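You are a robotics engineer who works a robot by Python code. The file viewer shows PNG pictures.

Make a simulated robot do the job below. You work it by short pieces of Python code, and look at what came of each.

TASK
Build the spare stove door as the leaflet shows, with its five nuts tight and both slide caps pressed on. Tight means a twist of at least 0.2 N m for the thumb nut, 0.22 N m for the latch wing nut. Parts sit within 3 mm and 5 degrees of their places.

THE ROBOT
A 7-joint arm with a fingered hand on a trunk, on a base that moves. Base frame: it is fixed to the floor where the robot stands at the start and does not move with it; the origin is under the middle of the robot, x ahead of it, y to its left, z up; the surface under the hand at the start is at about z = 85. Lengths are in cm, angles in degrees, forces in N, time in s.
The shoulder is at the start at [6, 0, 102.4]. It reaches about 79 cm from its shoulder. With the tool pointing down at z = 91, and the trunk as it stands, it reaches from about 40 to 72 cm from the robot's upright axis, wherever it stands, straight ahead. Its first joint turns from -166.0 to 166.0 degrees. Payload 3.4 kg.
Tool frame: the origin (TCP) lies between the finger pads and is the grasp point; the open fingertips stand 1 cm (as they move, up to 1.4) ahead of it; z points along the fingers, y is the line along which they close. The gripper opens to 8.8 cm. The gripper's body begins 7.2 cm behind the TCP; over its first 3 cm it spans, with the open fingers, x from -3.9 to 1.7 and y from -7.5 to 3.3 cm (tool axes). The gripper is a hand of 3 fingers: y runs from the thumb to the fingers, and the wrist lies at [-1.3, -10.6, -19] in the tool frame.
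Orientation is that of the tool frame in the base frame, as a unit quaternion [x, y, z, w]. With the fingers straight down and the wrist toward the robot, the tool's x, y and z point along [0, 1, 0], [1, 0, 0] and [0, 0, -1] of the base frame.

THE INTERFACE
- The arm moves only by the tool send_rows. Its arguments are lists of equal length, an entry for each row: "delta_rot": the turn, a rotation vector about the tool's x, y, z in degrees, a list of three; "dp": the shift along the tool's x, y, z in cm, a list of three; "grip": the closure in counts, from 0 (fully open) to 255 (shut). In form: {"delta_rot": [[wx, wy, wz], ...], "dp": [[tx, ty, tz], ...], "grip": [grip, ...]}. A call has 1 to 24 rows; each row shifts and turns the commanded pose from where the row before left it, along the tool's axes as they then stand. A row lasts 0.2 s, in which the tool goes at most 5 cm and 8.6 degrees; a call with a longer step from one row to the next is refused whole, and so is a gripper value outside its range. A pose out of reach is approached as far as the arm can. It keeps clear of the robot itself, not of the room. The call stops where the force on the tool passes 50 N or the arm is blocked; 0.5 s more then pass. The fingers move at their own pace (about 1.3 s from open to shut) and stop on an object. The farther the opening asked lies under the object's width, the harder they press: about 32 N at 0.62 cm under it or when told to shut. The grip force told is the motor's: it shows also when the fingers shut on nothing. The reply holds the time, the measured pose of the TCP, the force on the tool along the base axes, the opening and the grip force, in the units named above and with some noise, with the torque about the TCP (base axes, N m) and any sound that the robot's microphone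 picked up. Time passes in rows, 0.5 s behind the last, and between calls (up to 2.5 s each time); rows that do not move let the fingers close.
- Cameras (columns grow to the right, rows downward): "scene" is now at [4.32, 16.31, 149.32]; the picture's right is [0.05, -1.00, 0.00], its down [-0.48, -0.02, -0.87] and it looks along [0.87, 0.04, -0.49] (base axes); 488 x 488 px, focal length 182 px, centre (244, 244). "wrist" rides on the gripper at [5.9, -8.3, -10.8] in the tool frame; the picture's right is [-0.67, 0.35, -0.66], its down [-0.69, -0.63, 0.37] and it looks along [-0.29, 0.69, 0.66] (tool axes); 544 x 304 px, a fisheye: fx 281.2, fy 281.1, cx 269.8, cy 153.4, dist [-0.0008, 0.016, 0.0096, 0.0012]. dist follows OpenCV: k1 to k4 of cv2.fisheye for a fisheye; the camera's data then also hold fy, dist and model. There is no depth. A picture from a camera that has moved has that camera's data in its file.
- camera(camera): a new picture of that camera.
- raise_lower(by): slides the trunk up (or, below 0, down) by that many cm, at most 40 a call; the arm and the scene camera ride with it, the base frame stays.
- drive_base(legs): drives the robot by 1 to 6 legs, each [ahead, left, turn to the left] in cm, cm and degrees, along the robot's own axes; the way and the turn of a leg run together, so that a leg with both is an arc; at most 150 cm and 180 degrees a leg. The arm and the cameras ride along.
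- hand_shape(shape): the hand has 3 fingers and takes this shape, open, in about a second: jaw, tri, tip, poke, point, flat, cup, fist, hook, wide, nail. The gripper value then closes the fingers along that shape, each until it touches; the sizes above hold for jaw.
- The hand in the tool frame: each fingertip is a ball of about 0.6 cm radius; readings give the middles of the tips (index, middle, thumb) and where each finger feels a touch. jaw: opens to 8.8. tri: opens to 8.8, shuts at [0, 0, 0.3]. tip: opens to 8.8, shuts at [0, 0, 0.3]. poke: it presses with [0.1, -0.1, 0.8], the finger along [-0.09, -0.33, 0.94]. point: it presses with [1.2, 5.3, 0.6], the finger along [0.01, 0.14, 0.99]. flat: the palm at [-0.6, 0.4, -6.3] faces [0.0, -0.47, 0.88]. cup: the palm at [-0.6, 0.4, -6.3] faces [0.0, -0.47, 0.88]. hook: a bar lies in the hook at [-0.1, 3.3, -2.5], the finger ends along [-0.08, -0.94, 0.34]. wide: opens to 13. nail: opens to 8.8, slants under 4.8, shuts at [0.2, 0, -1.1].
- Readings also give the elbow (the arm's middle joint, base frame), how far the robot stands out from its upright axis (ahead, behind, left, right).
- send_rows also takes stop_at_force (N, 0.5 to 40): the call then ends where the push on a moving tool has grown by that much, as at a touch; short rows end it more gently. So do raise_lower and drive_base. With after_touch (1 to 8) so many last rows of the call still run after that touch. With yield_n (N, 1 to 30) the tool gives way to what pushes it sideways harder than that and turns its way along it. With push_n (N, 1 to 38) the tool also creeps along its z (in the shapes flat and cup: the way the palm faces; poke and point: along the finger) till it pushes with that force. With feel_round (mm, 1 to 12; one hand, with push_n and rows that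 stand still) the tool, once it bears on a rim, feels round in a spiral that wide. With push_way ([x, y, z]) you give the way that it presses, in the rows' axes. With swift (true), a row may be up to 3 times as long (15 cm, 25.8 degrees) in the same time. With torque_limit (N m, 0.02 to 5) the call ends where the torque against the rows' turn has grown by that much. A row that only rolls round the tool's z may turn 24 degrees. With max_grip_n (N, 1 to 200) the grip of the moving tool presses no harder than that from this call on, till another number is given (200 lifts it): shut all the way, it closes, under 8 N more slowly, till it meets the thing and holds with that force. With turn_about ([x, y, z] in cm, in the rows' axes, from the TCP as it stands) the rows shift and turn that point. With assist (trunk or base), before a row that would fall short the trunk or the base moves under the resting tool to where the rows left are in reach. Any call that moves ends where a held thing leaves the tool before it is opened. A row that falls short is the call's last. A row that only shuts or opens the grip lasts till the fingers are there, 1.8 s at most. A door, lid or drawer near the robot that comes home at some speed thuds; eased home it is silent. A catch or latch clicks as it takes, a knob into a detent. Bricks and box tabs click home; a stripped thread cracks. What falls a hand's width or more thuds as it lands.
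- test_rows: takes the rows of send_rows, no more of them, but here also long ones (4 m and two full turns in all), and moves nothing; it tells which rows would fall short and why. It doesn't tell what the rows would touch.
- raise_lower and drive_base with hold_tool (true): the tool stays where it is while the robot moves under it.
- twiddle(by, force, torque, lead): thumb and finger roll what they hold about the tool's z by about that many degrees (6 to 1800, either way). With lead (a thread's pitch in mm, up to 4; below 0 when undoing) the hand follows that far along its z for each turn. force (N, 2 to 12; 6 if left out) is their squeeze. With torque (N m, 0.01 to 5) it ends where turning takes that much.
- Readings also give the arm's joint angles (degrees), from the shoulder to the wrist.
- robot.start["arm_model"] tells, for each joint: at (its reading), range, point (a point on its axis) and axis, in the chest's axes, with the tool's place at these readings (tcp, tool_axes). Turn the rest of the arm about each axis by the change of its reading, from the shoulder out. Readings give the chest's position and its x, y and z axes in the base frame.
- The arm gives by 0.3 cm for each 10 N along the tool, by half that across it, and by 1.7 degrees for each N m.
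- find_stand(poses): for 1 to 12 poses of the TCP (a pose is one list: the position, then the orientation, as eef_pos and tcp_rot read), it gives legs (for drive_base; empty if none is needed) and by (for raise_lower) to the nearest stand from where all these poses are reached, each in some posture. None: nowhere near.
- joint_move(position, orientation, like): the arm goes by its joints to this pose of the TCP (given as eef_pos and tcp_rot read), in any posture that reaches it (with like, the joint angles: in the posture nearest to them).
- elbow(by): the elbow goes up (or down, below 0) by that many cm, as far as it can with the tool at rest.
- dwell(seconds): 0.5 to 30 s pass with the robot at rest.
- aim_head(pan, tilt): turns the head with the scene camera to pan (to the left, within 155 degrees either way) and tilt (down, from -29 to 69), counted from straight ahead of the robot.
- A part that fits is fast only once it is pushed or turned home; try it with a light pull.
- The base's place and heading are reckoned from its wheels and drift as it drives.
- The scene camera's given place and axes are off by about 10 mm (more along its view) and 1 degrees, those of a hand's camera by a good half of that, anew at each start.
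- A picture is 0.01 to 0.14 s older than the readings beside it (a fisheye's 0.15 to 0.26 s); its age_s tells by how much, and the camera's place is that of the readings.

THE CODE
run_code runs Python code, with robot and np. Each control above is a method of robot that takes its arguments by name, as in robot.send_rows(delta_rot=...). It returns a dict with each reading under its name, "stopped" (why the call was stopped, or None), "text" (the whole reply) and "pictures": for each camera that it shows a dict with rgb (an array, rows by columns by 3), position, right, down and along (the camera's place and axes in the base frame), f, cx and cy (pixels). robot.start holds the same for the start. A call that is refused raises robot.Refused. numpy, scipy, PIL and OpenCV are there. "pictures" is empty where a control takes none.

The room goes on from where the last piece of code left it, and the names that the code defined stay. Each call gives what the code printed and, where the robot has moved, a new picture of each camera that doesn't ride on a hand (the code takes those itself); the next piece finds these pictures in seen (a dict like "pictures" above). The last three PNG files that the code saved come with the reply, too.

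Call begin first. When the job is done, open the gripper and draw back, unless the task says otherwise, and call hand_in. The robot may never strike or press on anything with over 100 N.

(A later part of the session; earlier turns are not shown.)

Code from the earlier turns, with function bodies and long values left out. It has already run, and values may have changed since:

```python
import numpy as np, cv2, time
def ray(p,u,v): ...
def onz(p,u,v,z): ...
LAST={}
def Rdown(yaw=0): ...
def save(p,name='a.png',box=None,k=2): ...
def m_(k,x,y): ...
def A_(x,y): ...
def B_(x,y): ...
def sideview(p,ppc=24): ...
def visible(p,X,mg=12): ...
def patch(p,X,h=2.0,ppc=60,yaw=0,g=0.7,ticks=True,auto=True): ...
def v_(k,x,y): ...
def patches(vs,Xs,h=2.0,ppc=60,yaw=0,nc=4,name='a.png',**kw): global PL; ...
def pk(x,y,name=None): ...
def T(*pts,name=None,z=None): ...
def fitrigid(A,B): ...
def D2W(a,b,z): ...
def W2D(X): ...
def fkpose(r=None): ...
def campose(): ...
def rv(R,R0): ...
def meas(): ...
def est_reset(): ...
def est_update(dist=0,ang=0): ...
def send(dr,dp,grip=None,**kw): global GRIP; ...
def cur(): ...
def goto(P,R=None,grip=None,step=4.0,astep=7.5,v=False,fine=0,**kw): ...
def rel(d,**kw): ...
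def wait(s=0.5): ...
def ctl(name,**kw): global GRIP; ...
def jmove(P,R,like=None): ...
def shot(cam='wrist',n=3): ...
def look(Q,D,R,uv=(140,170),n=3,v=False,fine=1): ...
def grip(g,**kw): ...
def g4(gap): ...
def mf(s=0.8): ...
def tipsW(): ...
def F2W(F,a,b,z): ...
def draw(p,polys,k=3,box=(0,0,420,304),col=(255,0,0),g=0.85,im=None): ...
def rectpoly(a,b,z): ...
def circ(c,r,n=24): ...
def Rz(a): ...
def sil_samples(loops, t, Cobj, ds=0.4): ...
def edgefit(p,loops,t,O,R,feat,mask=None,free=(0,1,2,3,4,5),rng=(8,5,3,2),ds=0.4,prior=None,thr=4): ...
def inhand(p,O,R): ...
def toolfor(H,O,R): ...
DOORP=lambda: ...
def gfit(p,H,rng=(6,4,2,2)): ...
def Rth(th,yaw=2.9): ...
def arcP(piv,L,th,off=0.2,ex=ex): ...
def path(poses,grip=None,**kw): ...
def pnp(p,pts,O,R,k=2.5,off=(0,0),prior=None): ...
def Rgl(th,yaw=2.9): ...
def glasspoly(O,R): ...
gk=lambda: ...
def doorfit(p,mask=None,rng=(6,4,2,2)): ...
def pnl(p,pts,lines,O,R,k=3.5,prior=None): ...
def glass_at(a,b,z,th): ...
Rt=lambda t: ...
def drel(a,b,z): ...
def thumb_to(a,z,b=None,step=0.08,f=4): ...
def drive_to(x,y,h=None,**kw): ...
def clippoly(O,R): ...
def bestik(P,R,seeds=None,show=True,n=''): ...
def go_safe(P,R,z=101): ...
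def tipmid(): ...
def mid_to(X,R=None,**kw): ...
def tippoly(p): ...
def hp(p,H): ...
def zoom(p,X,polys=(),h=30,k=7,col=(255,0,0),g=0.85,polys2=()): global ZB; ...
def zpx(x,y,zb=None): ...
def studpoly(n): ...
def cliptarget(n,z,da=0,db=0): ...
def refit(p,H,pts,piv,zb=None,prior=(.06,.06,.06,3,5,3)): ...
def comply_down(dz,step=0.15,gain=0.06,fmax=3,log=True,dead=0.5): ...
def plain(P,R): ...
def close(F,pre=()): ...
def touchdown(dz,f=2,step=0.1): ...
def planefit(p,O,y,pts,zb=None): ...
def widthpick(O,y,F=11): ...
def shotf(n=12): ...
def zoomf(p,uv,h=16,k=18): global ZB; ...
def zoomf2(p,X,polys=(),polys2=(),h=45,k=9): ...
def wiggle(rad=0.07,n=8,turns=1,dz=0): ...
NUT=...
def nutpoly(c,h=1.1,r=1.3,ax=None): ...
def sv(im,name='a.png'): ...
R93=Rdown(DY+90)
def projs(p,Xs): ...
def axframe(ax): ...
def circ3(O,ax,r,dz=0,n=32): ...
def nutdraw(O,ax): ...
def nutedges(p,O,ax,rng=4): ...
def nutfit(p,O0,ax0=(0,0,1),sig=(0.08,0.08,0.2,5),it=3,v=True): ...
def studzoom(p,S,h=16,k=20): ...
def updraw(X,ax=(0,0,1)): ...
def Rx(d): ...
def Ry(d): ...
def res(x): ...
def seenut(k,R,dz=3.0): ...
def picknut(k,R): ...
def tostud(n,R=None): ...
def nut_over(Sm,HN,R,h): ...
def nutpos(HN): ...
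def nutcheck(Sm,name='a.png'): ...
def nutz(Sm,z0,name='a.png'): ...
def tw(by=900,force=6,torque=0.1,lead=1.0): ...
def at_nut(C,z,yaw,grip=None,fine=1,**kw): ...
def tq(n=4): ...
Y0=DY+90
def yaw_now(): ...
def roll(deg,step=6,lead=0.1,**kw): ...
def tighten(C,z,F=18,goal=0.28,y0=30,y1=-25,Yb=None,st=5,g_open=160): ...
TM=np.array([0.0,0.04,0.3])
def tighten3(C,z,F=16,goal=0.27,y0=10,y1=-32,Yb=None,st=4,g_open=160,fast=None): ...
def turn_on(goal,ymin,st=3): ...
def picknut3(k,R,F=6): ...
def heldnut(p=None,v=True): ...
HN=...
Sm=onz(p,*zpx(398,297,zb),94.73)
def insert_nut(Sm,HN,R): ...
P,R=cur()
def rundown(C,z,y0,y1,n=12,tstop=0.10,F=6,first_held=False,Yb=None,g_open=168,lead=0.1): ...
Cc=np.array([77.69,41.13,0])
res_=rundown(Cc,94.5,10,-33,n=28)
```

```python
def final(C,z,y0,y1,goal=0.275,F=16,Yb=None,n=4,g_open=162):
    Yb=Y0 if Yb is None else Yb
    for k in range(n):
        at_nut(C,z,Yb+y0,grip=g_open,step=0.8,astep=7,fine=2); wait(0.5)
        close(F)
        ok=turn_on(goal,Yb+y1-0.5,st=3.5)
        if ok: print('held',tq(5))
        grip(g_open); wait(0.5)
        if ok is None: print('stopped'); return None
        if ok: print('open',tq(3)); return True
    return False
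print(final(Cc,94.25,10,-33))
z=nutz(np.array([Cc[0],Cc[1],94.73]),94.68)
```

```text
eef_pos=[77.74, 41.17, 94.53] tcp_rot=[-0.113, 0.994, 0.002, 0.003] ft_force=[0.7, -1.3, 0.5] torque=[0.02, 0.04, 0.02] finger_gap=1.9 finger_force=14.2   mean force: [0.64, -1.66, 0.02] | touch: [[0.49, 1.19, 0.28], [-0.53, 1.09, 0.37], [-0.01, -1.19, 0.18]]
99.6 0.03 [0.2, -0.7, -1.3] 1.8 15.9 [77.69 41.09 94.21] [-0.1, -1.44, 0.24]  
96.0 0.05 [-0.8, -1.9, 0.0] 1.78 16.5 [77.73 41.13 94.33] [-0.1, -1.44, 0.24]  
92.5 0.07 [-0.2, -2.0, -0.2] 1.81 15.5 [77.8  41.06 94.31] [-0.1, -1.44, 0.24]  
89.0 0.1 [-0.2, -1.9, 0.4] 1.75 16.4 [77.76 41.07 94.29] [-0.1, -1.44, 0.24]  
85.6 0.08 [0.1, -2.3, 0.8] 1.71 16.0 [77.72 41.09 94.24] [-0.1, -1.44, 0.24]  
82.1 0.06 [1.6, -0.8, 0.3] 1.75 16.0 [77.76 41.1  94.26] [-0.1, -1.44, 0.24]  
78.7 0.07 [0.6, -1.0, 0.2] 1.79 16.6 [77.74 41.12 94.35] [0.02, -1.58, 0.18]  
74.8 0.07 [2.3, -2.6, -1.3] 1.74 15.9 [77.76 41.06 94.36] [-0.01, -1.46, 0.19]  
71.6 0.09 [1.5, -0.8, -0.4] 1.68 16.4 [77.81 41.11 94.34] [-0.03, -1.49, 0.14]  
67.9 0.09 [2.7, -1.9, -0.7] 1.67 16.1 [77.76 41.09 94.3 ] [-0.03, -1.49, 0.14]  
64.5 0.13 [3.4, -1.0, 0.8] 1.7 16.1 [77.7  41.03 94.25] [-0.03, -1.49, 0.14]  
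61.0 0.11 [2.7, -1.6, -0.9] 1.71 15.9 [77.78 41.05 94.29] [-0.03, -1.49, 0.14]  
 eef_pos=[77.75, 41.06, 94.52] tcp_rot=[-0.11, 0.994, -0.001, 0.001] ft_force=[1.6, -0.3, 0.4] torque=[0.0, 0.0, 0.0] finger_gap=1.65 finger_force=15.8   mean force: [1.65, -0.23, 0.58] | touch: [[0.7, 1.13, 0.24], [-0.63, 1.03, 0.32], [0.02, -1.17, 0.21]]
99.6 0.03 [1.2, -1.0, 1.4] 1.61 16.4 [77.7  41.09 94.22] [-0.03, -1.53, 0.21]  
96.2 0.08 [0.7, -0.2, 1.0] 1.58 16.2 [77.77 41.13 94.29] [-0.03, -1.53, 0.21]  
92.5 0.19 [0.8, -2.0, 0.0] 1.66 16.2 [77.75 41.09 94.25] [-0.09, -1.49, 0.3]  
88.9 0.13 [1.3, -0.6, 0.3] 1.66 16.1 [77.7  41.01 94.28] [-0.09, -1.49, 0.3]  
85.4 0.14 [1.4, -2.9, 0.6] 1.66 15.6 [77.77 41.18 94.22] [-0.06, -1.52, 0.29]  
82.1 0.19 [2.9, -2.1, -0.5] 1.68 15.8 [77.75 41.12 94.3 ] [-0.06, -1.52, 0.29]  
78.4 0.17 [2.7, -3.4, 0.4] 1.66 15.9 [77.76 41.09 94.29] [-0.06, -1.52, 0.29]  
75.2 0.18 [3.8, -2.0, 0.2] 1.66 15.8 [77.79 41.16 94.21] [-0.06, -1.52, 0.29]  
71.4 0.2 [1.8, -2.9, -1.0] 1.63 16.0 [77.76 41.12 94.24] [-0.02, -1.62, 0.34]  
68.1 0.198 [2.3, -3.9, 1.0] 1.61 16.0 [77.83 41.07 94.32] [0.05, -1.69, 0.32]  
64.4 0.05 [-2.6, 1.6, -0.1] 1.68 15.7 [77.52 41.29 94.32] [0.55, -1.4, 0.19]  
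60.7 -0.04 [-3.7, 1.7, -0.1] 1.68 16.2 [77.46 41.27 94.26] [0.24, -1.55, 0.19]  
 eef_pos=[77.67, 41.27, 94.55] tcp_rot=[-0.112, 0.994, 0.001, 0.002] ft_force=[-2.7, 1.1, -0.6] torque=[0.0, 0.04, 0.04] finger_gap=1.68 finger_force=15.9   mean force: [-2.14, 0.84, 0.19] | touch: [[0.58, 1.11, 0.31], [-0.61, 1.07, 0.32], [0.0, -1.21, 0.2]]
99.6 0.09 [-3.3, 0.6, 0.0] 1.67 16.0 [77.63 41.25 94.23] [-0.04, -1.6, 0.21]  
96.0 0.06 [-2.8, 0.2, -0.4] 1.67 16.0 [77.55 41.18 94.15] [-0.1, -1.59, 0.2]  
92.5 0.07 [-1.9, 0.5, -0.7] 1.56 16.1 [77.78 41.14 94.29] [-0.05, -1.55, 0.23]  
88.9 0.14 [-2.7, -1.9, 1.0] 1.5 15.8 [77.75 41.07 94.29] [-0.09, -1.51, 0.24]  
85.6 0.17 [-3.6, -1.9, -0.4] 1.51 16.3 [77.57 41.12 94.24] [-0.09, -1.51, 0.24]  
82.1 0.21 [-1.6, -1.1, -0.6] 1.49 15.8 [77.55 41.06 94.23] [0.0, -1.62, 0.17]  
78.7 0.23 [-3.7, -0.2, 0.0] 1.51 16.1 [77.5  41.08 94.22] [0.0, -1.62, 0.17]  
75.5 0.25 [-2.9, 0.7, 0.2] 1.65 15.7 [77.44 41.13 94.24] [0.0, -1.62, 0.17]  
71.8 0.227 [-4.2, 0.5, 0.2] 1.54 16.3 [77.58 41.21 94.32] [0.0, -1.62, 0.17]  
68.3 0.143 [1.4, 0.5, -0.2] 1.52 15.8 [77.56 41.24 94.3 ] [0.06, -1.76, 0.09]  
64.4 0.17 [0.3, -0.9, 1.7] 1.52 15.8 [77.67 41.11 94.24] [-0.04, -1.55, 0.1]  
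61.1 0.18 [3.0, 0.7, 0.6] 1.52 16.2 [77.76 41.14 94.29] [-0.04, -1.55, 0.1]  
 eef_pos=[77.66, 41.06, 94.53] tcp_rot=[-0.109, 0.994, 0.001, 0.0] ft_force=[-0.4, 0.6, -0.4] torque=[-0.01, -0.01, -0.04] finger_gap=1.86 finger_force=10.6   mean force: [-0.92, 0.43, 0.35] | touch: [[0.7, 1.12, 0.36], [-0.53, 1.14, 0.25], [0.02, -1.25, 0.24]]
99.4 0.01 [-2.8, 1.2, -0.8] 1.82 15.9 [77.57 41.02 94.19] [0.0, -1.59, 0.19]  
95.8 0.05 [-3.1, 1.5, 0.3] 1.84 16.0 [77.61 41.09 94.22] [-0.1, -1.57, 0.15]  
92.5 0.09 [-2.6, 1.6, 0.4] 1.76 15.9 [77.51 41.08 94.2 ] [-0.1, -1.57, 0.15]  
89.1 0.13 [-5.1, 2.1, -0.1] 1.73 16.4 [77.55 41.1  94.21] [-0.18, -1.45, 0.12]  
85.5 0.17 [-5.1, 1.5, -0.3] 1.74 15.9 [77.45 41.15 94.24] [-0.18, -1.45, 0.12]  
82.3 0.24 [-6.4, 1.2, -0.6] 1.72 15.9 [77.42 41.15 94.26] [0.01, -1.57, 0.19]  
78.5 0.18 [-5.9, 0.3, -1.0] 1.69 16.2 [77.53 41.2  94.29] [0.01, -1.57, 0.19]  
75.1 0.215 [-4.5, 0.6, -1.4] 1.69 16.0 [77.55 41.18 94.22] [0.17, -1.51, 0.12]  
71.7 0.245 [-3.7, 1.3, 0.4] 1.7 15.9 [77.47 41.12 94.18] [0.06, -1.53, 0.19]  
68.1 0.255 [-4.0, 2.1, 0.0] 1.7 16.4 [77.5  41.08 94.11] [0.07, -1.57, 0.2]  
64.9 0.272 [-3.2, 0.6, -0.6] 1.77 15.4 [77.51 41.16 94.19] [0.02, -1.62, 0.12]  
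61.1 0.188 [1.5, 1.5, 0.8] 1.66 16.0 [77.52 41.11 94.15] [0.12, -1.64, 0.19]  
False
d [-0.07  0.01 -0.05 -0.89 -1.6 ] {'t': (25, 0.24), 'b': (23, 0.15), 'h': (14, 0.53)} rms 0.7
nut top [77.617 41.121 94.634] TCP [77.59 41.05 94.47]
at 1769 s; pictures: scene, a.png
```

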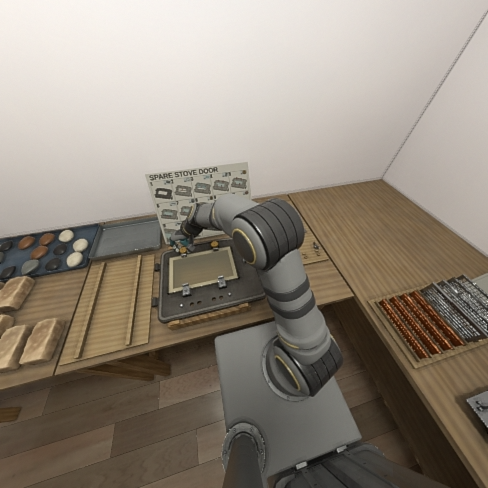

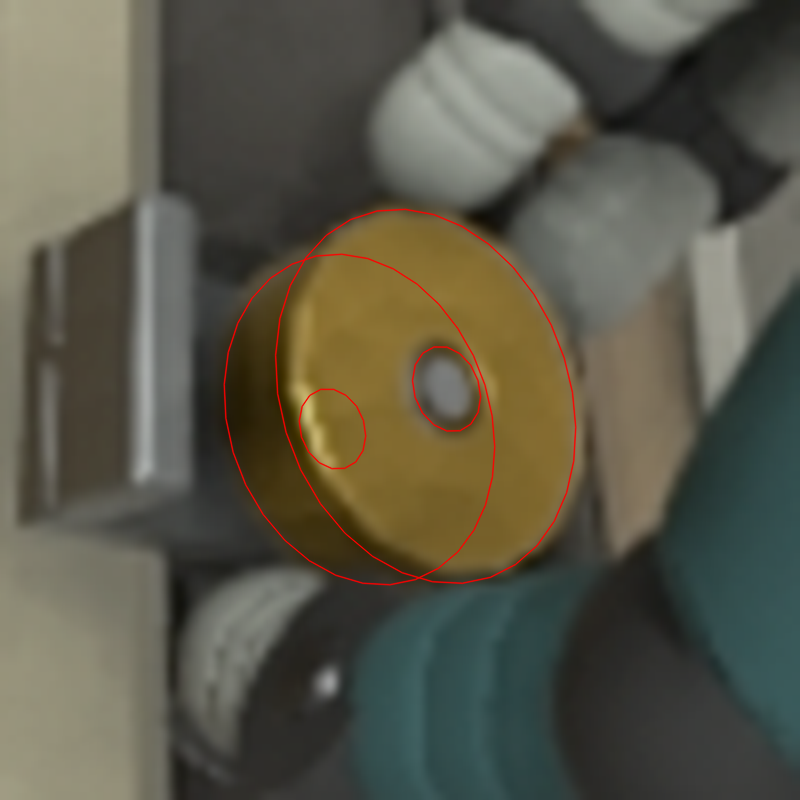

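```python
Cc=np.array([77.65,41.12,0])
print(final(Cc,94.22,8,-28,goal=0.27,F=23,n=1))
print([k for k in LAST.keys()])
```

```text
eef_pos=[77.67, 41.04, 94.47] tcp_rot=[-0.092, 0.996, 0.0, -0.003] ft_force=[0.8, 0.5, 0.4] torque=[0.01, -0.02, 0.01] finger_gap=1.64 finger_force=22.9   mean force: [0.68, -0.04, -0.13] | touch: [[0.68, 1.07, 0.27], [-0.6, 1.15, 0.25], [0.01, -1.29, 0.22]]
97.2 0.11 [0.1, -0.7, 0.2] 1.61 22.9 [77.61 41.04 94.21] [-0.09, -1.45, 0.21]  
94.0 0.17 [0.5, 0.3, 0.4] 1.59 22.9 [77.67 41.06 94.2 ] [-0.18, -1.58, 0.18]  
90.6 0.08 [-3.0, 0.5, -0.3] 1.5 22.4 [77.5  41.13 94.26] [0.55, -1.42, 0.23]  
86.9 0.02 [-3.4, 1.0, 0.8] 1.55 23.0 [77.41 41.23 94.14] [0.26, -1.51, 0.18]  
83.1 0.02 [-6.0, -0.2, -0.6] 1.55 22.5 [77.29 41.18 94.2 ] [0.19, -1.39, 0.21]  
79.8 0.04 [-6.3, 0.7, 0.8] 1.57 23.1 [77.32 41.18 94.19] [0.03, -1.45, 0.24]  
76.1 0.1 [-7.7, 0.7, -0.4] 1.55 22.7 [77.25 41.21 94.19] [-0.09, -1.36, 0.16]  
73.0 0.16 [-8.2, 0.8, -0.5] 1.63 22.9 [77.17 41.23 94.13] [-0.21, -1.51, 0.18]  
69.8 0.24 [-7.1, 3.1, 0.7] 1.56 23.3 [77.18 41.31 94.14] [-0.21, -1.51, 0.18]  
66.4 0.26 [-3.6, 2.1, 0.4] 1.55 22.9 [77.24 41.44 94.14] [-0.02, -1.48, 0.2]  
False
['stopped', 'text', 'clock', 'eef_pos', 'tcp_rot', 'ft_force', 'mean force', 'torque', 'finger_gap', 'finger_force', 'shape', 'fingertips', 'joint angles', 'elbow', 'trunk travel left (down, up)', 'robot x, y, heading', 'stands out', 'chest position', 'chest axes', 'head pan, tilt', 'pictures']
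at 1793 s; pictures: scene
```

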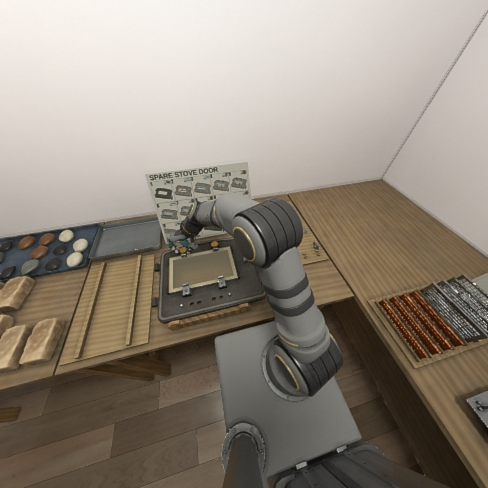

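```python
print(LAST['finger_gap'],mf())
rel([0,0,2.5],step=1); wait(0.6)
p=shot(); save(p,'c.png')
rel([0,0,8])
R3=Rdown(-10)
plain(np.array([90,-7,104.]),R3)
p=seenut(3,R3); save(p,'b.png'); print(tipsW(),LAST['joint angles'])
```

```text
3.4 [-0.01  0.1  -0.05]
jm eef_pos=[90.11, -7.08, 104.07] tcp_rot=[0.766, 0.643, -0.001, -0.002] ft_force=[-0.7, -0.5, -1.0] torque=[0.0, -0.02, -0.03] finger_gap=3.4 finger_force=0.0   
[27.1, 34.7, 0.1, 69.7, 13.0, 40.5, -21.4]
d [-0.19 -0.05 -0.    0.29 -0.39] {'t': (21, -0.15), 'b': (25, -0.08), 'h': (15, 0.09)} rms 0.32
[92.106 -7.898 87.309] [ 0.005 -0.007  1.   ]
[[95.06 -7.55 89.95]
 [94.83 -9.02 89.96]
 [89.65 -7.42 90.11]] [29.0, 50.6, 3.5, 69.5, 15.2, 24.6, -26.7]
at 1802 s; pictures: scene, c.png, a.png, b.png
```

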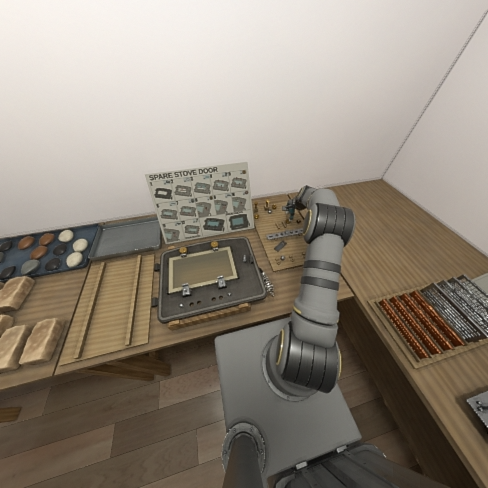

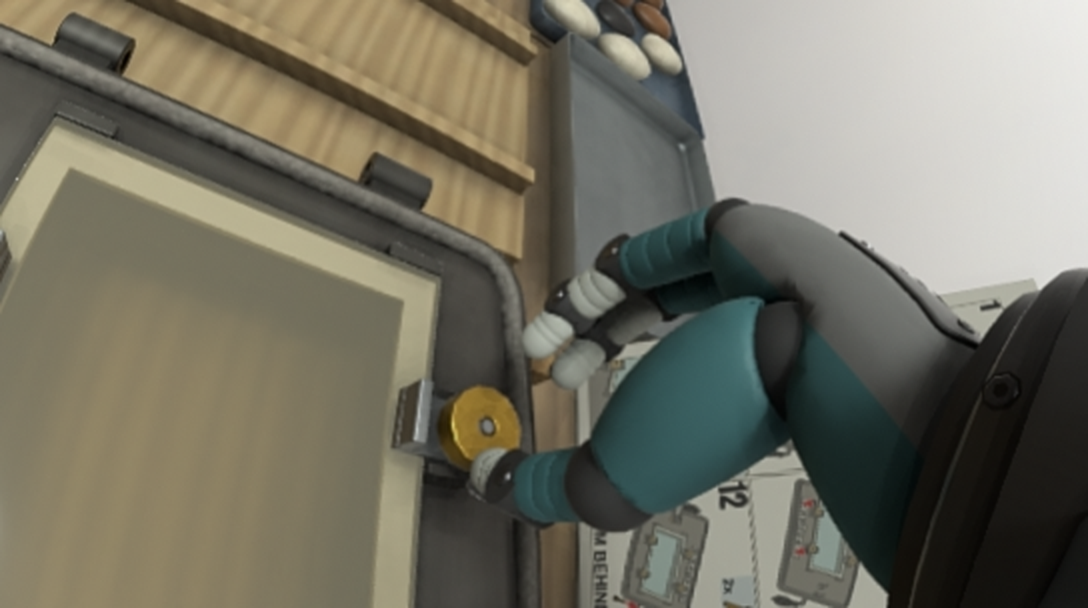

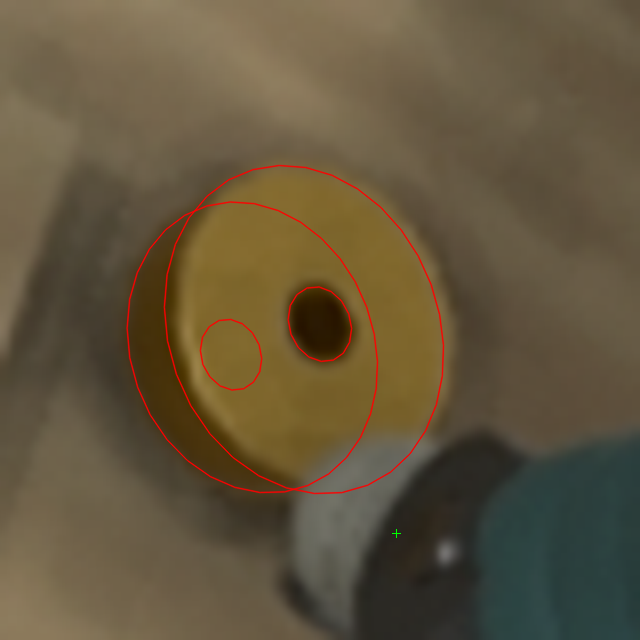

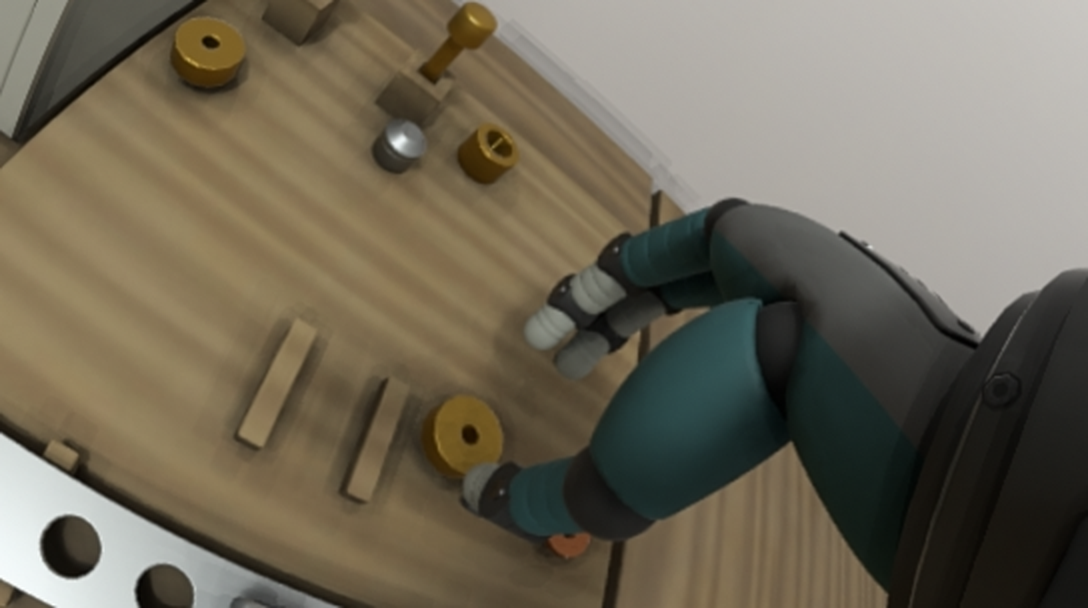

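```python
if picknut3(3,R3):
    S=tostud('FR')
    p=shotf(8)
    HN,O,ax=heldnut(p)
    im,zb=studzoom(p,S); sv(im); print(zb)
    sv(np.hstack([zoom(p,O,nutdraw(O,ax),h=40,k=8),zoom(p,S-[-0.6,0,1.2],clippoly(*cliptarget('FR',93.25)),h=40,k=8)]),'b.png')
```

```text
eef_pos=[92.05, -7.94, 87.02] tcp_rot=[0.766, 0.643, -0.001, -0.002] ft_force=[-0.8, 0.1, 0.0] torque=[-0.02, 0.0, -0.02] finger_gap=1.78 finger_force=5.9   mean force: [0.12, 0.16, 0.12] | touch: [[0.51, 1.02, 0.28], [-0.64, 1.13, 0.34], [-0.09, -1.22, 0.34]]
gap 1.78 6.2 [[0.71, 1.4, 0.27], [-0.86, 1.45, 0.51], [-0.01, -1.76, 0.28]]
jm eef_pos=[62.44, 28.47, 104.52] tcp_rot=[-0.025, 1.0, -0.002, 0.002] ft_force=[-0.2, -0.5, 0.2] torque=[0.0, -0.01, -0.02] finger_gap=1.85 finger_force=6.3   touch: [[0.53, 1.04, 0.34], [-0.75, 1.11, 0.27], [0.0, -1.22, 0.16]]
[-1.3, -7.4, 4.3, 123.9, 41.5, 66.0, -102.8]
d [ 0.21 -0.    0.01 -0.41 -3.1 ] {'t': (19, 0.01), 'b': (14, -0.08), 'h': (15, 0.16)} rms 0.43
nut centre - TM [ 0.21 -0.   -0.04] ax [-0.008 -0.056  0.998]
(np.int64(190), np.int64(189), 20)
at 1818 s; pictures: scene, a.png, b.png
```

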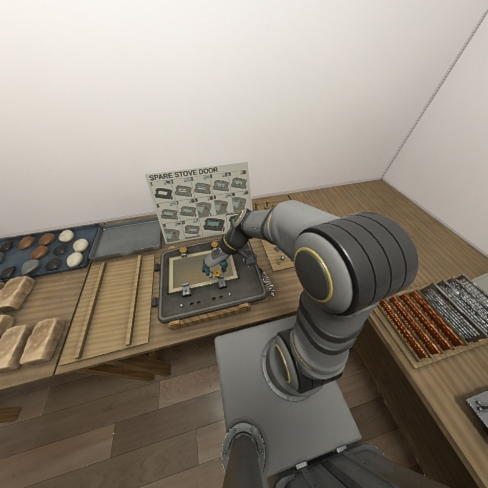

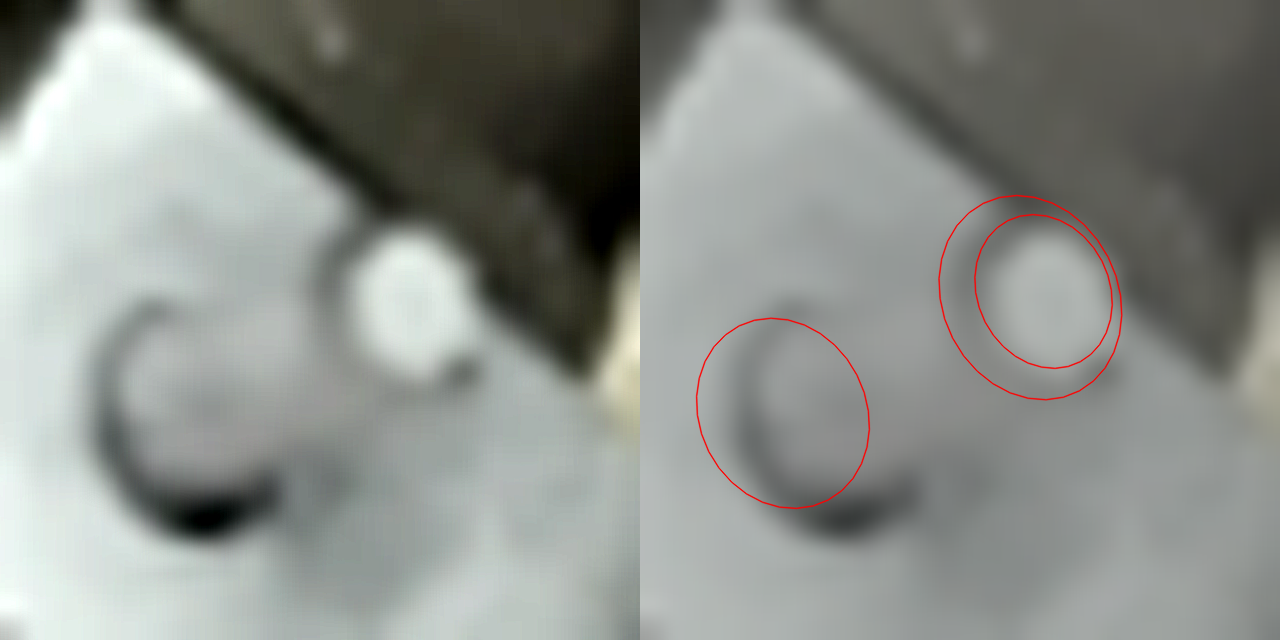

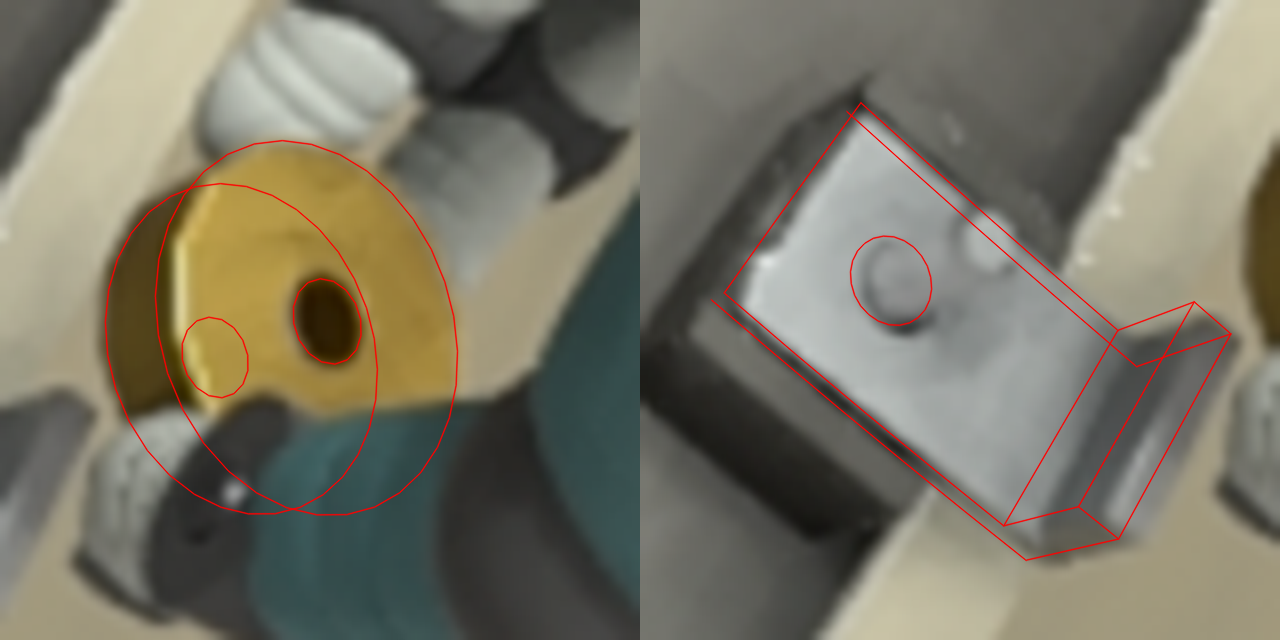

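```python
Sm=onz(p,*zpx(412,303,zb),94.73); print(Sm,Sm-S)
insert_nut(Sm,HN,R93)
H=nutcheck(Sm)
```

```text
[61.476 28.36  94.73 ] [ 0.041 -0.01   0.   ]
[ 0.006 -0.001  0.198] [-0.01 -0.03 -0.35]
[61.26 28.28 96.15] [-0.1   0.24 -0.61]
[61.27 28.28 96.05] [-0.08 -0.12 -0.22]
[61.26 28.27 95.95] [ 0.28 -0.12 -0.43]
[61.26 28.26 95.86] [ 0.13  0.46 -0.27]
[61.27 28.27 95.77] [ 0.34  0.55 -0.05]
[61.27 28.31 95.66] [ 0.39  0.16 -0.29]
[61.27 28.31 95.56] [0.68 0.27 0.04]
[61.3  28.31 95.46] [ 0.55  0.47 -0.4 ]
[61.32 28.3  95.36] [-0.35  0.04 -0.55]
[61.32 28.3  95.27] [ 0.25  0.6  -0.55]
[61.32 28.34 95.17] [ 0.02  0.24 -0.26]
[61.32 28.34 95.07] [-0.18  0.11 -0.5 ]
[61.32 28.34 94.97] [ 0.49 -0.05 -2.18]
[61.32 28.35 94.87] [ 0.31 -0.58 -0.36]
[ 0.052  0.045 -1.149] [0.32 2.82 0.47]
d [ 0.16  0.    0.1  -1.11 -0.62] {'t': (19, -0.03), 'b': (13, 0.12), 'h': (15, 0.05)} rms 0.52
nut centre - TM [0.16 0.   0.05] ax [-0.015 -0.01   1.   ]
nut top [-0.01 -0.    0.32] gap 1.75 5.8 [[0.72, 1.34, 0.33], [-0.75, 1.45, 0.29], [0.07, -1.63, 0.35]]
at 1842 s; pictures: scene, a.png
```

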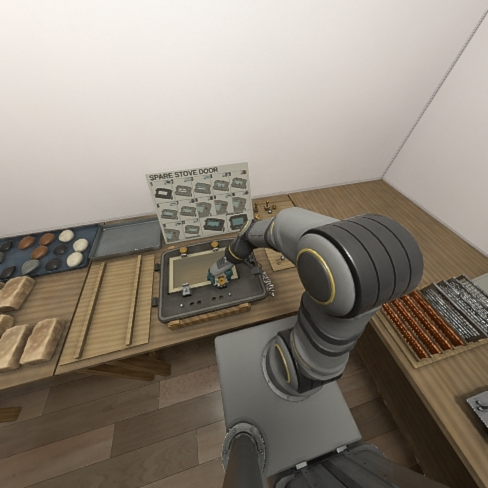

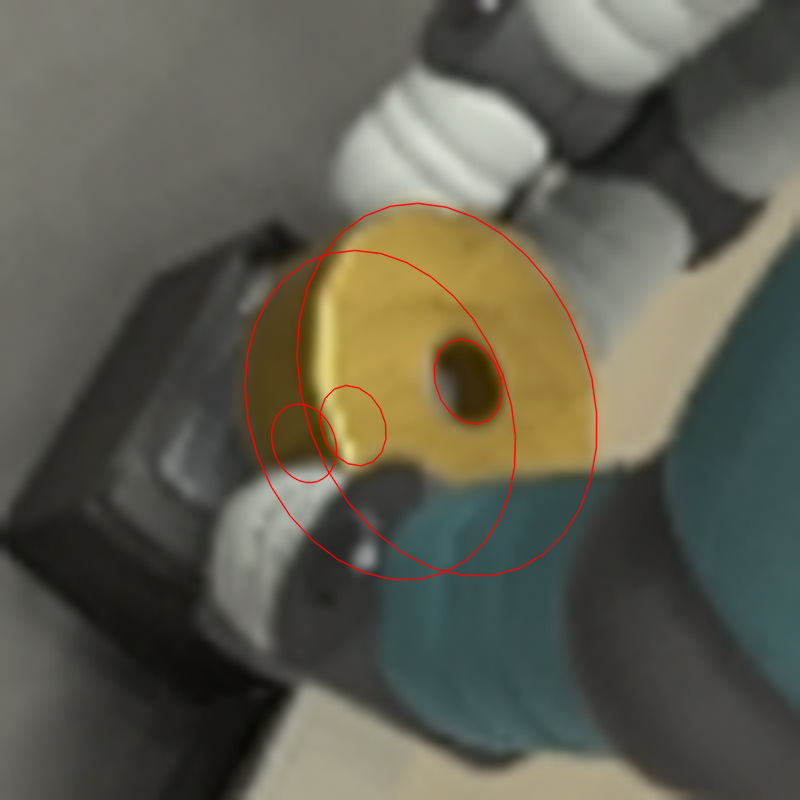

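```python
import io,contextlib
def quiet(f,*a,tail=6,**k):
    b=io.StringIO()
    with contextlib.redirect_stdout(b): r=f(*a,**k)
    L=b.getvalue().strip().split('\n'); print('\n'.join(L[:2]+['...']+L[-tail:]) if len(L)>tail+3 else '\n'.join(L))
    return r
grip(168); wait(0.5)
z=nutz(Sm,95.05,'b.png')
Cc=np.array([Sm[0],Sm[1],0])
res_=rundown(Cc,94.6,33,-10,n=6); print(res_)
z=nutz(Sm,94.98)
```

```text
d [-0.07  0.02  0.2   0.05 -0.64] {'t': (25, 0.07), 'b': (20, -0.13), 'h': (15, 0.08)} rms 0.65
nut top [61.41  28.376 95.253] TCP [61.33 28.31 94.8 ]
0 43 0.045 [2.7, -0.05, 0.53] 1.78 [61.55 28.26 94.59] 
1 86 0.01 [2.04, 1.4, 0.72] 1.83 [61.44 28.28 94.61] 
2 130 0.045 [0.7, 0.87, 0.13] 2.06 [61.46 28.38 94.48] 
3 173 0.005 [1.64, -1.05, -2.11] 1.82 [61.51 28.31 94.59] 
4 216 0.03 [-1.43, 1.69, 0.45] 1.73 [61.44 28.43 94.53] 
5 259 -0.005 [0.59, 1.68, 0.28] 1.75 [61.48 28.4  94.57] 
(False, np.float64(94.52816984609103), -0.005)
d [ 0.01 -0.02  0.14 -0.84 -0.3 ] {'t': (25, 0.13), 'b': (20, -0.0), 'h': (15, 0.0)} rms 0.68
nut top [61.481 28.342 95.124] TCP [61.46 28.35 94.87]
at 1891 s; pictures: scene, b.png, a.png
```

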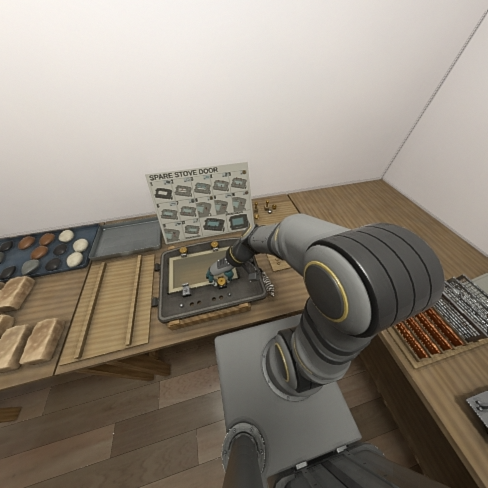

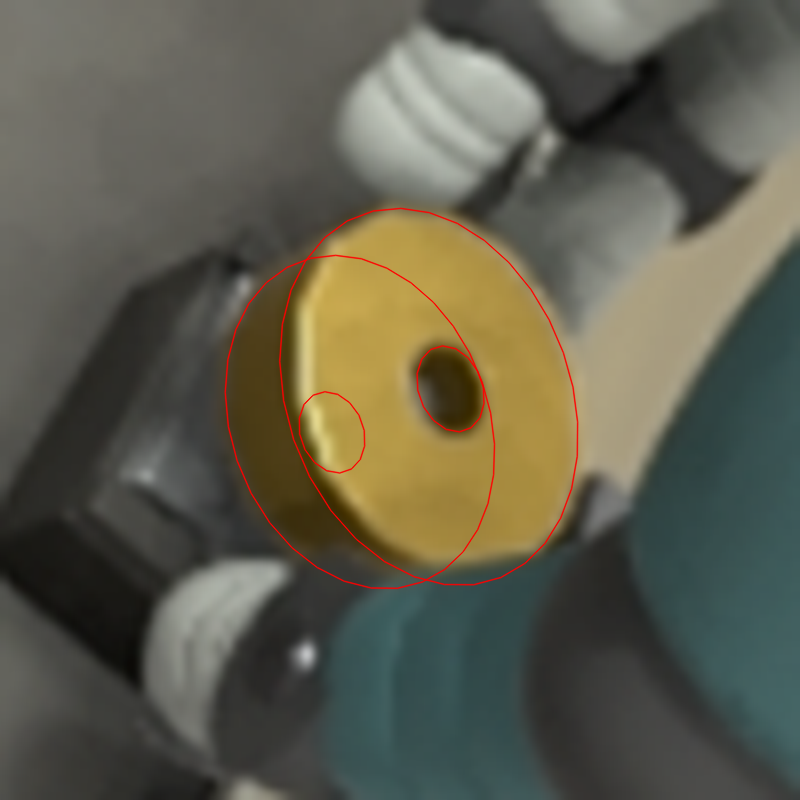

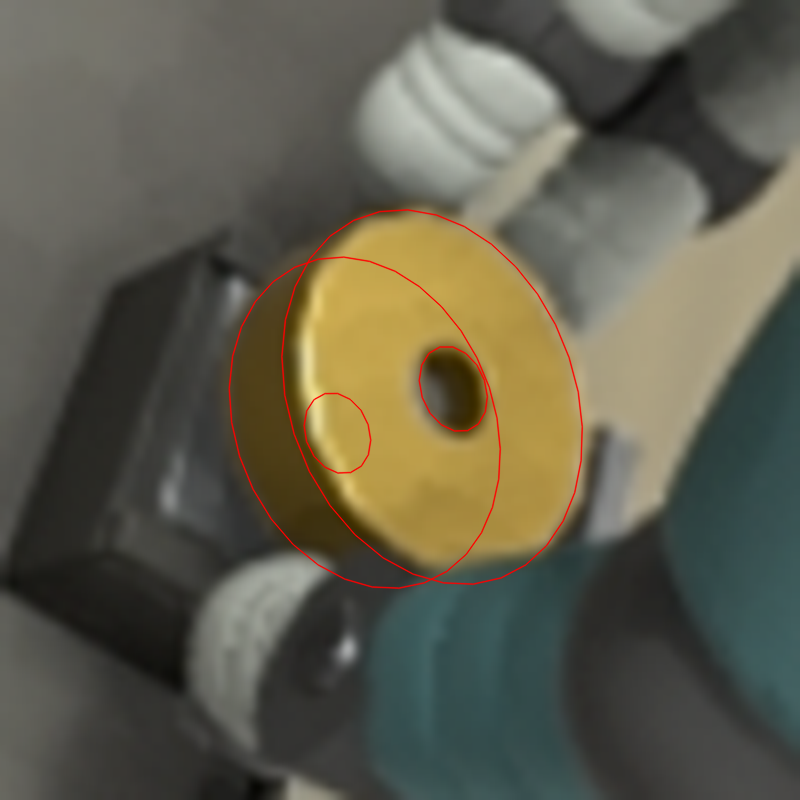

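```python
Cc=np.array([61.5,28.36,0])
res_=quiet(rundown,Cc,94.6,33,-10,n=36,tstop=0.085); print(res_,LAST['elbow'],LAST['joint angles'])
z=nutz(Sm,94.75)
```

```text
0 43 0.01 [-1.16, 1.81, 0.8] 1.81 [61.5  28.34 94.63] 
1 86 0.015 [-1.45, -0.02, -0.04] 1.93 [61.52 28.38 94.52] 
...
26 1162 0.04 [-0.92, -0.46, 0.71] 1.76 [61.45 28.37 94.41] 
27 1204 0.0 [-0.77, 1.96, -0.2] 1.81 [61.39 28.38 94.32] 
28 1247 0.015 [-0.77, 0.76, 0.47] 1.79 [61.41 28.39 94.3 ] 
29 1290 0.04 [1.28, 1.1, 0.4] 1.78 [61.43 28.41 94.19] 
30 1333 0.09 [2.76, -0.33, 0.15] 1.73 [61.52 28.33 94.27] 
31 1376 0.08 [2.71, -0.29, 0.35] 1.78 [61.49 28.29 94.15]
(True, np.float64(94.21783563858378), np.float64(0.09333333333333334)) [38.39, 13.92, 134.06] [-3.7, -0.5, 2.5, 138.1, 54.3, 45.5, -114.4]
d [ 0.02 -0.06 -0.03 -0.32 -1.24] {'t': (22, 0.05), 'b': (21, -0.04), 'h': (15, 0.57)} rms 0.62
nut top [61.49  28.288 94.719] TCP [61.48 28.27 94.46]
at 2155 s; pictures: scene, a.png
```

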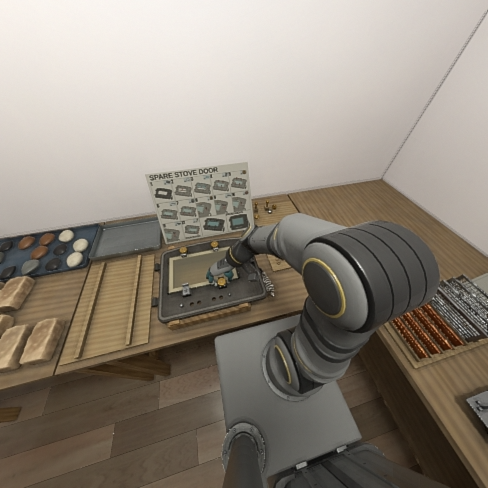

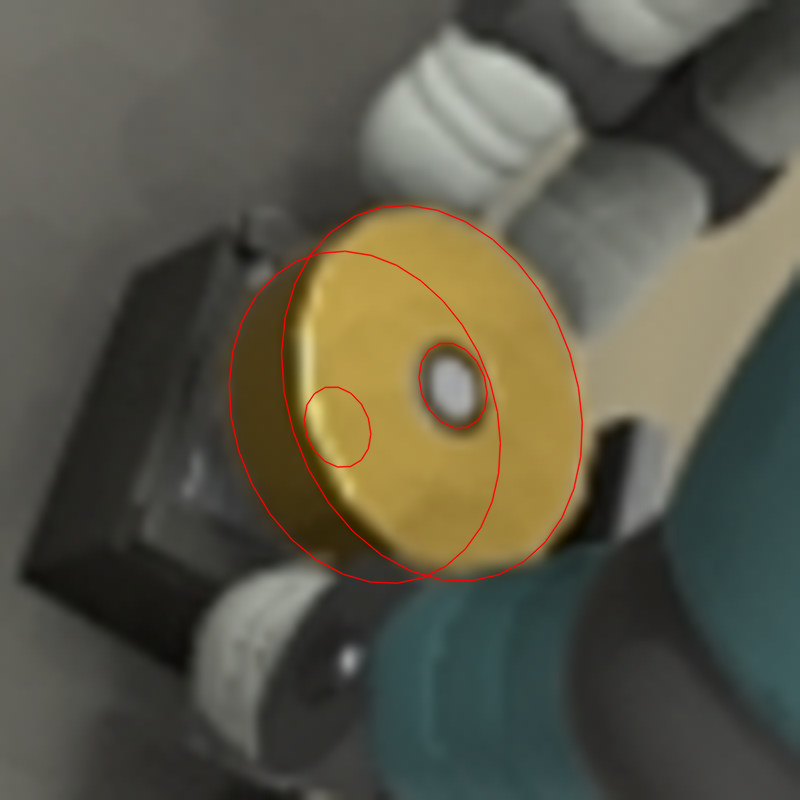

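```python
def turn_on(goal,ymin,st=3):
    best=0; log=[]
    ret=False
    while yaw_now()-st>ymin:
        roll(st,step=1.75)
        t=LAST['torque'][2]
        if t>goal-0.09 or t<best-0.06: t=tq(4)[2]
        log.append(f"{yaw_now():.0f}:{t:.2f}/{np.hypot(*LAST['ft_force'][:2]):.0f}N")
        ex=[k for k in LAST if k not in KEYS0]
        if ex: print('EXTRA',{k:LAST[k] for k in ex})
        if t>=goal: ret=True; break
        if t<best-0.07: log.append('slip'); break
        best=max(best,min(t,best+0.06))
        if LAST['finger_gap']<0.8 or LAST['stopped']: ret=None; break
        if np.hypot(*LAST['ft_force'][:2])>7: log.append('side'); break
    P,R=cur(); print(' '.join(log),(P+R@TM).round(2),LAST['ft_force'])
    return ret
KEYS0=set(LAST.keys())|{'touch',"joints allow a turn about the tool's z of",'mean force'}
Cc=np.array([61.5,28.33,0])
print(final(Cc,94.3,30,-10,goal=0.265,F=16,n=5))
z=nutz(Sm,94.7)
```

```text
eef_pos=[61.54, 28.32, 94.59] tcp_rot=[-0.281, 0.96, -0.001, -0.001] ft_force=[-0.2, 0.9, -0.5] torque=[0.01, 0.0, -0.03] finger_gap=1.77 finger_force=15.9   mean force: [-0.25, -0.05, -0.19] | touch: [[0.72, 1.11, 0.37], [-0.62, 1.18, 0.3], [0.04, -1.22, 0.23]]
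119:-0.02/2N 116:0.01/2N 113:0.06/3N 109:0.11/4N 106:0.14/4N 102:0.13/4N 99:0.10/5N 95:0.11/4N 92:0.14/5N 88:0.13/5N 85:0.17/6N [61.32 28.36 94.35] [-5.6, -1.3, 0.0]
 eef_pos=[61.48, 28.38, 94.55] tcp_rot=[-0.282, 0.959, -0.003, 0.002] ft_force=[-0.6, 0.7, 0.4] torque=[0.01, -0.02, -0.02] finger_gap=1.92 finger_force=12.6   mean force: [-0.41, 0.91, -0.02] | touch: [[0.68, 1.2, 0.43], [-0.49, 1.22, 0.25], [0.0, -1.06, 0.19]]
119:0.05/1N 116:0.04/0N 112:0.03/2N 109:0.06/2N 105:0.15/1N 102:0.14/1N 99:0.18/4N 95:0.16/3N 91:0.18/3N 88:0.19/5N 85:0.23/5N [61.66 28.39 94.26] [4.4, -1.6, 0.7]
 eef_pos=[61.42, 28.27, 94.68] tcp_rot=[-0.285, 0.959, 0.001, -0.002] ft_force=[-1.8, 0.0, -0.6] torque=[-0.02, 0.02, 0.0] finger_gap=1.84 finger_force=14.2   mean force: [-1.75, -0.5, 0.19] | touch: [[0.57, 1.11, 0.4], [-0.64, 1.18, 0.26], [0.07, -1.25, 0.13]]
120:0.05/3N 116:0.07/4N 113:0.11/4N 109:0.18/5N 106:0.16/4N 103:0.17/4N 99:0.21/4N 96:0.23/5N 92:0.24/6N 88:0.22/4N 85:0.27/5N [61.32 28.25 94.4 ] [-4.5, -0.4, 1.5]
held [0.018 0.038 0.262]
open [-0.003 -0.01  -0.007]
True
d [ 0.01 -0.02 -0.03 -0.01 -2.22] {'t': (20, 0.08), 'b': (22, -0.08), 'h': (15, 0.59)} rms 0.72
nut top [61.484 28.322 94.671] TCP [61.29 28.24 94.67]
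at 2236 s; pictures: scene, a.png
```

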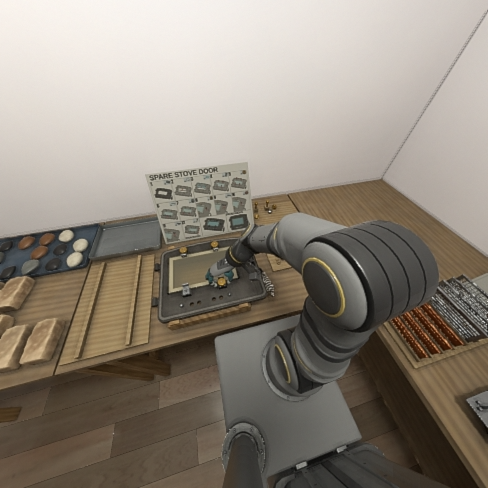

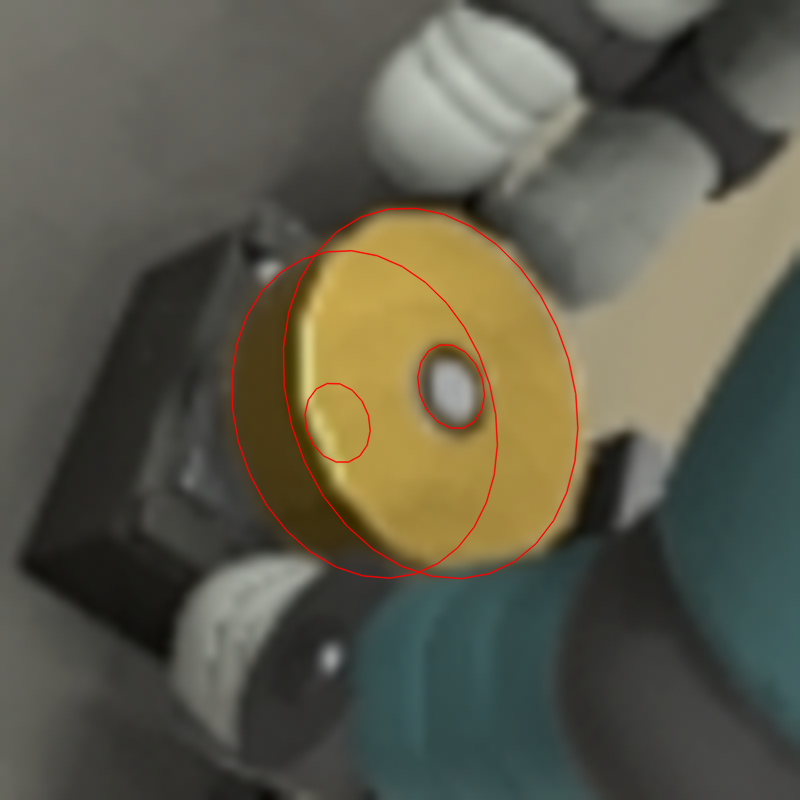

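```python
rel([0,0,3],step=1); rel([0,0,7])
R4=Rdown(-5)@Ry(9)
bestik(NUT[4],R4)
plain(np.array([92,2,106.]),R4)
goto(NUT[4]+[-2,-3,8],R4,grip=150,fine=1); wait(0.6)
p=shot(); save(p,'b.png'); print(LAST['joint angles'])
```

```text
[ 19.  62.  11.  58.   8.  26. -13.] err 0.0 0.0 elbow [ 59.   7. 118.] wrist [ 87.   3. 106.]
jm eef_pos=[92.0, 1.97, 106.11] tcp_rot=[0.734, 0.674, 0.059, -0.054] ft_force=[-0.1, 0.1, 0.7] torque=[0.0, -0.01, 0.01] finger_gap=3.24 finger_force=0.0   
[24.2, 33.6, 5.4, 68.6, 17.3, 44.2, -18.8]
[20.4, 49.4, 5.4, 62.9, 16.8, 33.2, -18.2]
at 2243 s; pictures: scene, b.png
```

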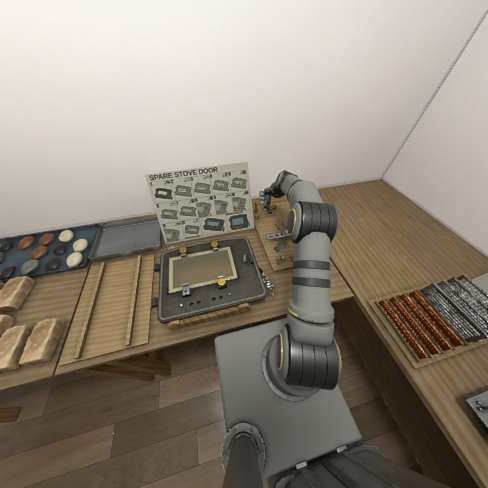

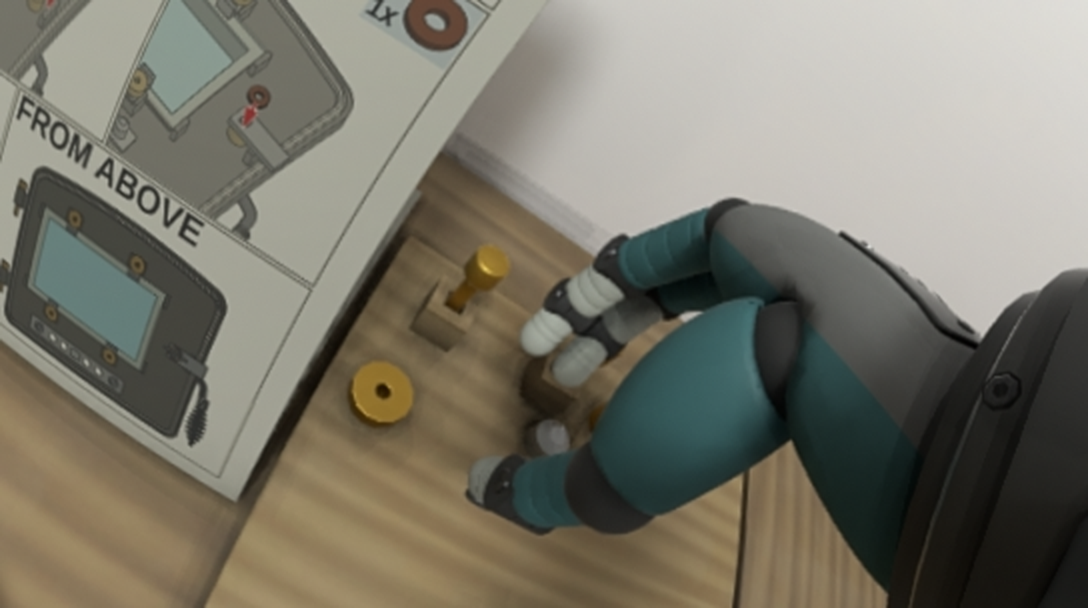

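```python
print('leaflet corner',onz(p,235/2,499/2,85.3),'holder',onz(p,413/2,333/2,86),onz(p,446/2,350/2,86))
for uv in [(420,185),(548,0)]:
    o=ray(p,uv[0]/2,uv[1]/2); 
    d=o[1] if isinstance(o,tuple) else o
    C0=np.array(p['position'])
    # leaflet plane x=92+0.615(z-85)
    t=(92+0.615*(C0[2]-85)-C0[0])/(d[0]-0.615*d[2]); print('edge',C0+t*d)
O,ax,E=nutfit(p,NUT[4],sig=(0.4,0.4,0.01,1),it=4); NUT[4]=O; print(O)
sv(zoom(p,O,nutdraw(O,ax),h=30,k=10))
```

```text
leaflet corner [92.131  9.349 85.3  ] holder [102.621   6.614  86.   ] [102.862   4.884  86.   ]
edge [99.298  9.573 96.866]
edge [102.449   9.84  101.99 ]
d [ 0.18 -0.07  0.   -0.6   0.04] {'t': (25, 0.05), 'b': (25, 0.01), 'h': (15, 0.19)} rms 0.35
[98.596  6.641 87.311]
at 2243 s; pictures: a.png
```

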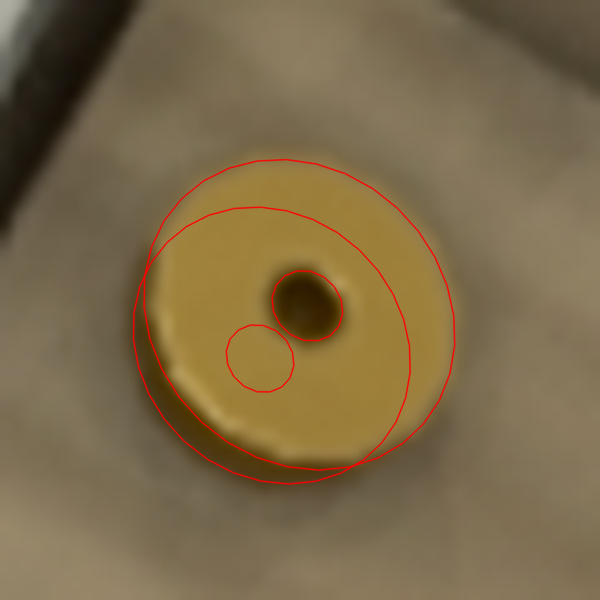

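```python
R4=Rdown(-5)@Ry(5)
goto(NUT[4]+[-0.8,0,6],R4,grip=168,step=1.5,stop_at_force=3)
goto(NUT[4]+[0,0,2.2],R4,step=1.0,stop_at_force=3); wait(0.6)
p=shot(); save(p,'b.png')
O,ax,E=nutfit(p,NUT[4],sig=(0.4,0.4,0.01,1),it=4); NUT[4]=O; print(O,mf(),LAST.get('touch'))
sv(zoom(p,O,nutdraw(O,ax),h=40,k=8))
```

```text
d [-0.   -0.05 -0.    0.39  0.42] {'t': (22, 0.24), 'b': (19, -0.02), 'h': (15, -0.0)} rms 0.7
[98.596  6.59  87.311] [-0.13 -0.09 -0.1 ] None
at 2248 s; pictures: scene, b.png, a.png
```

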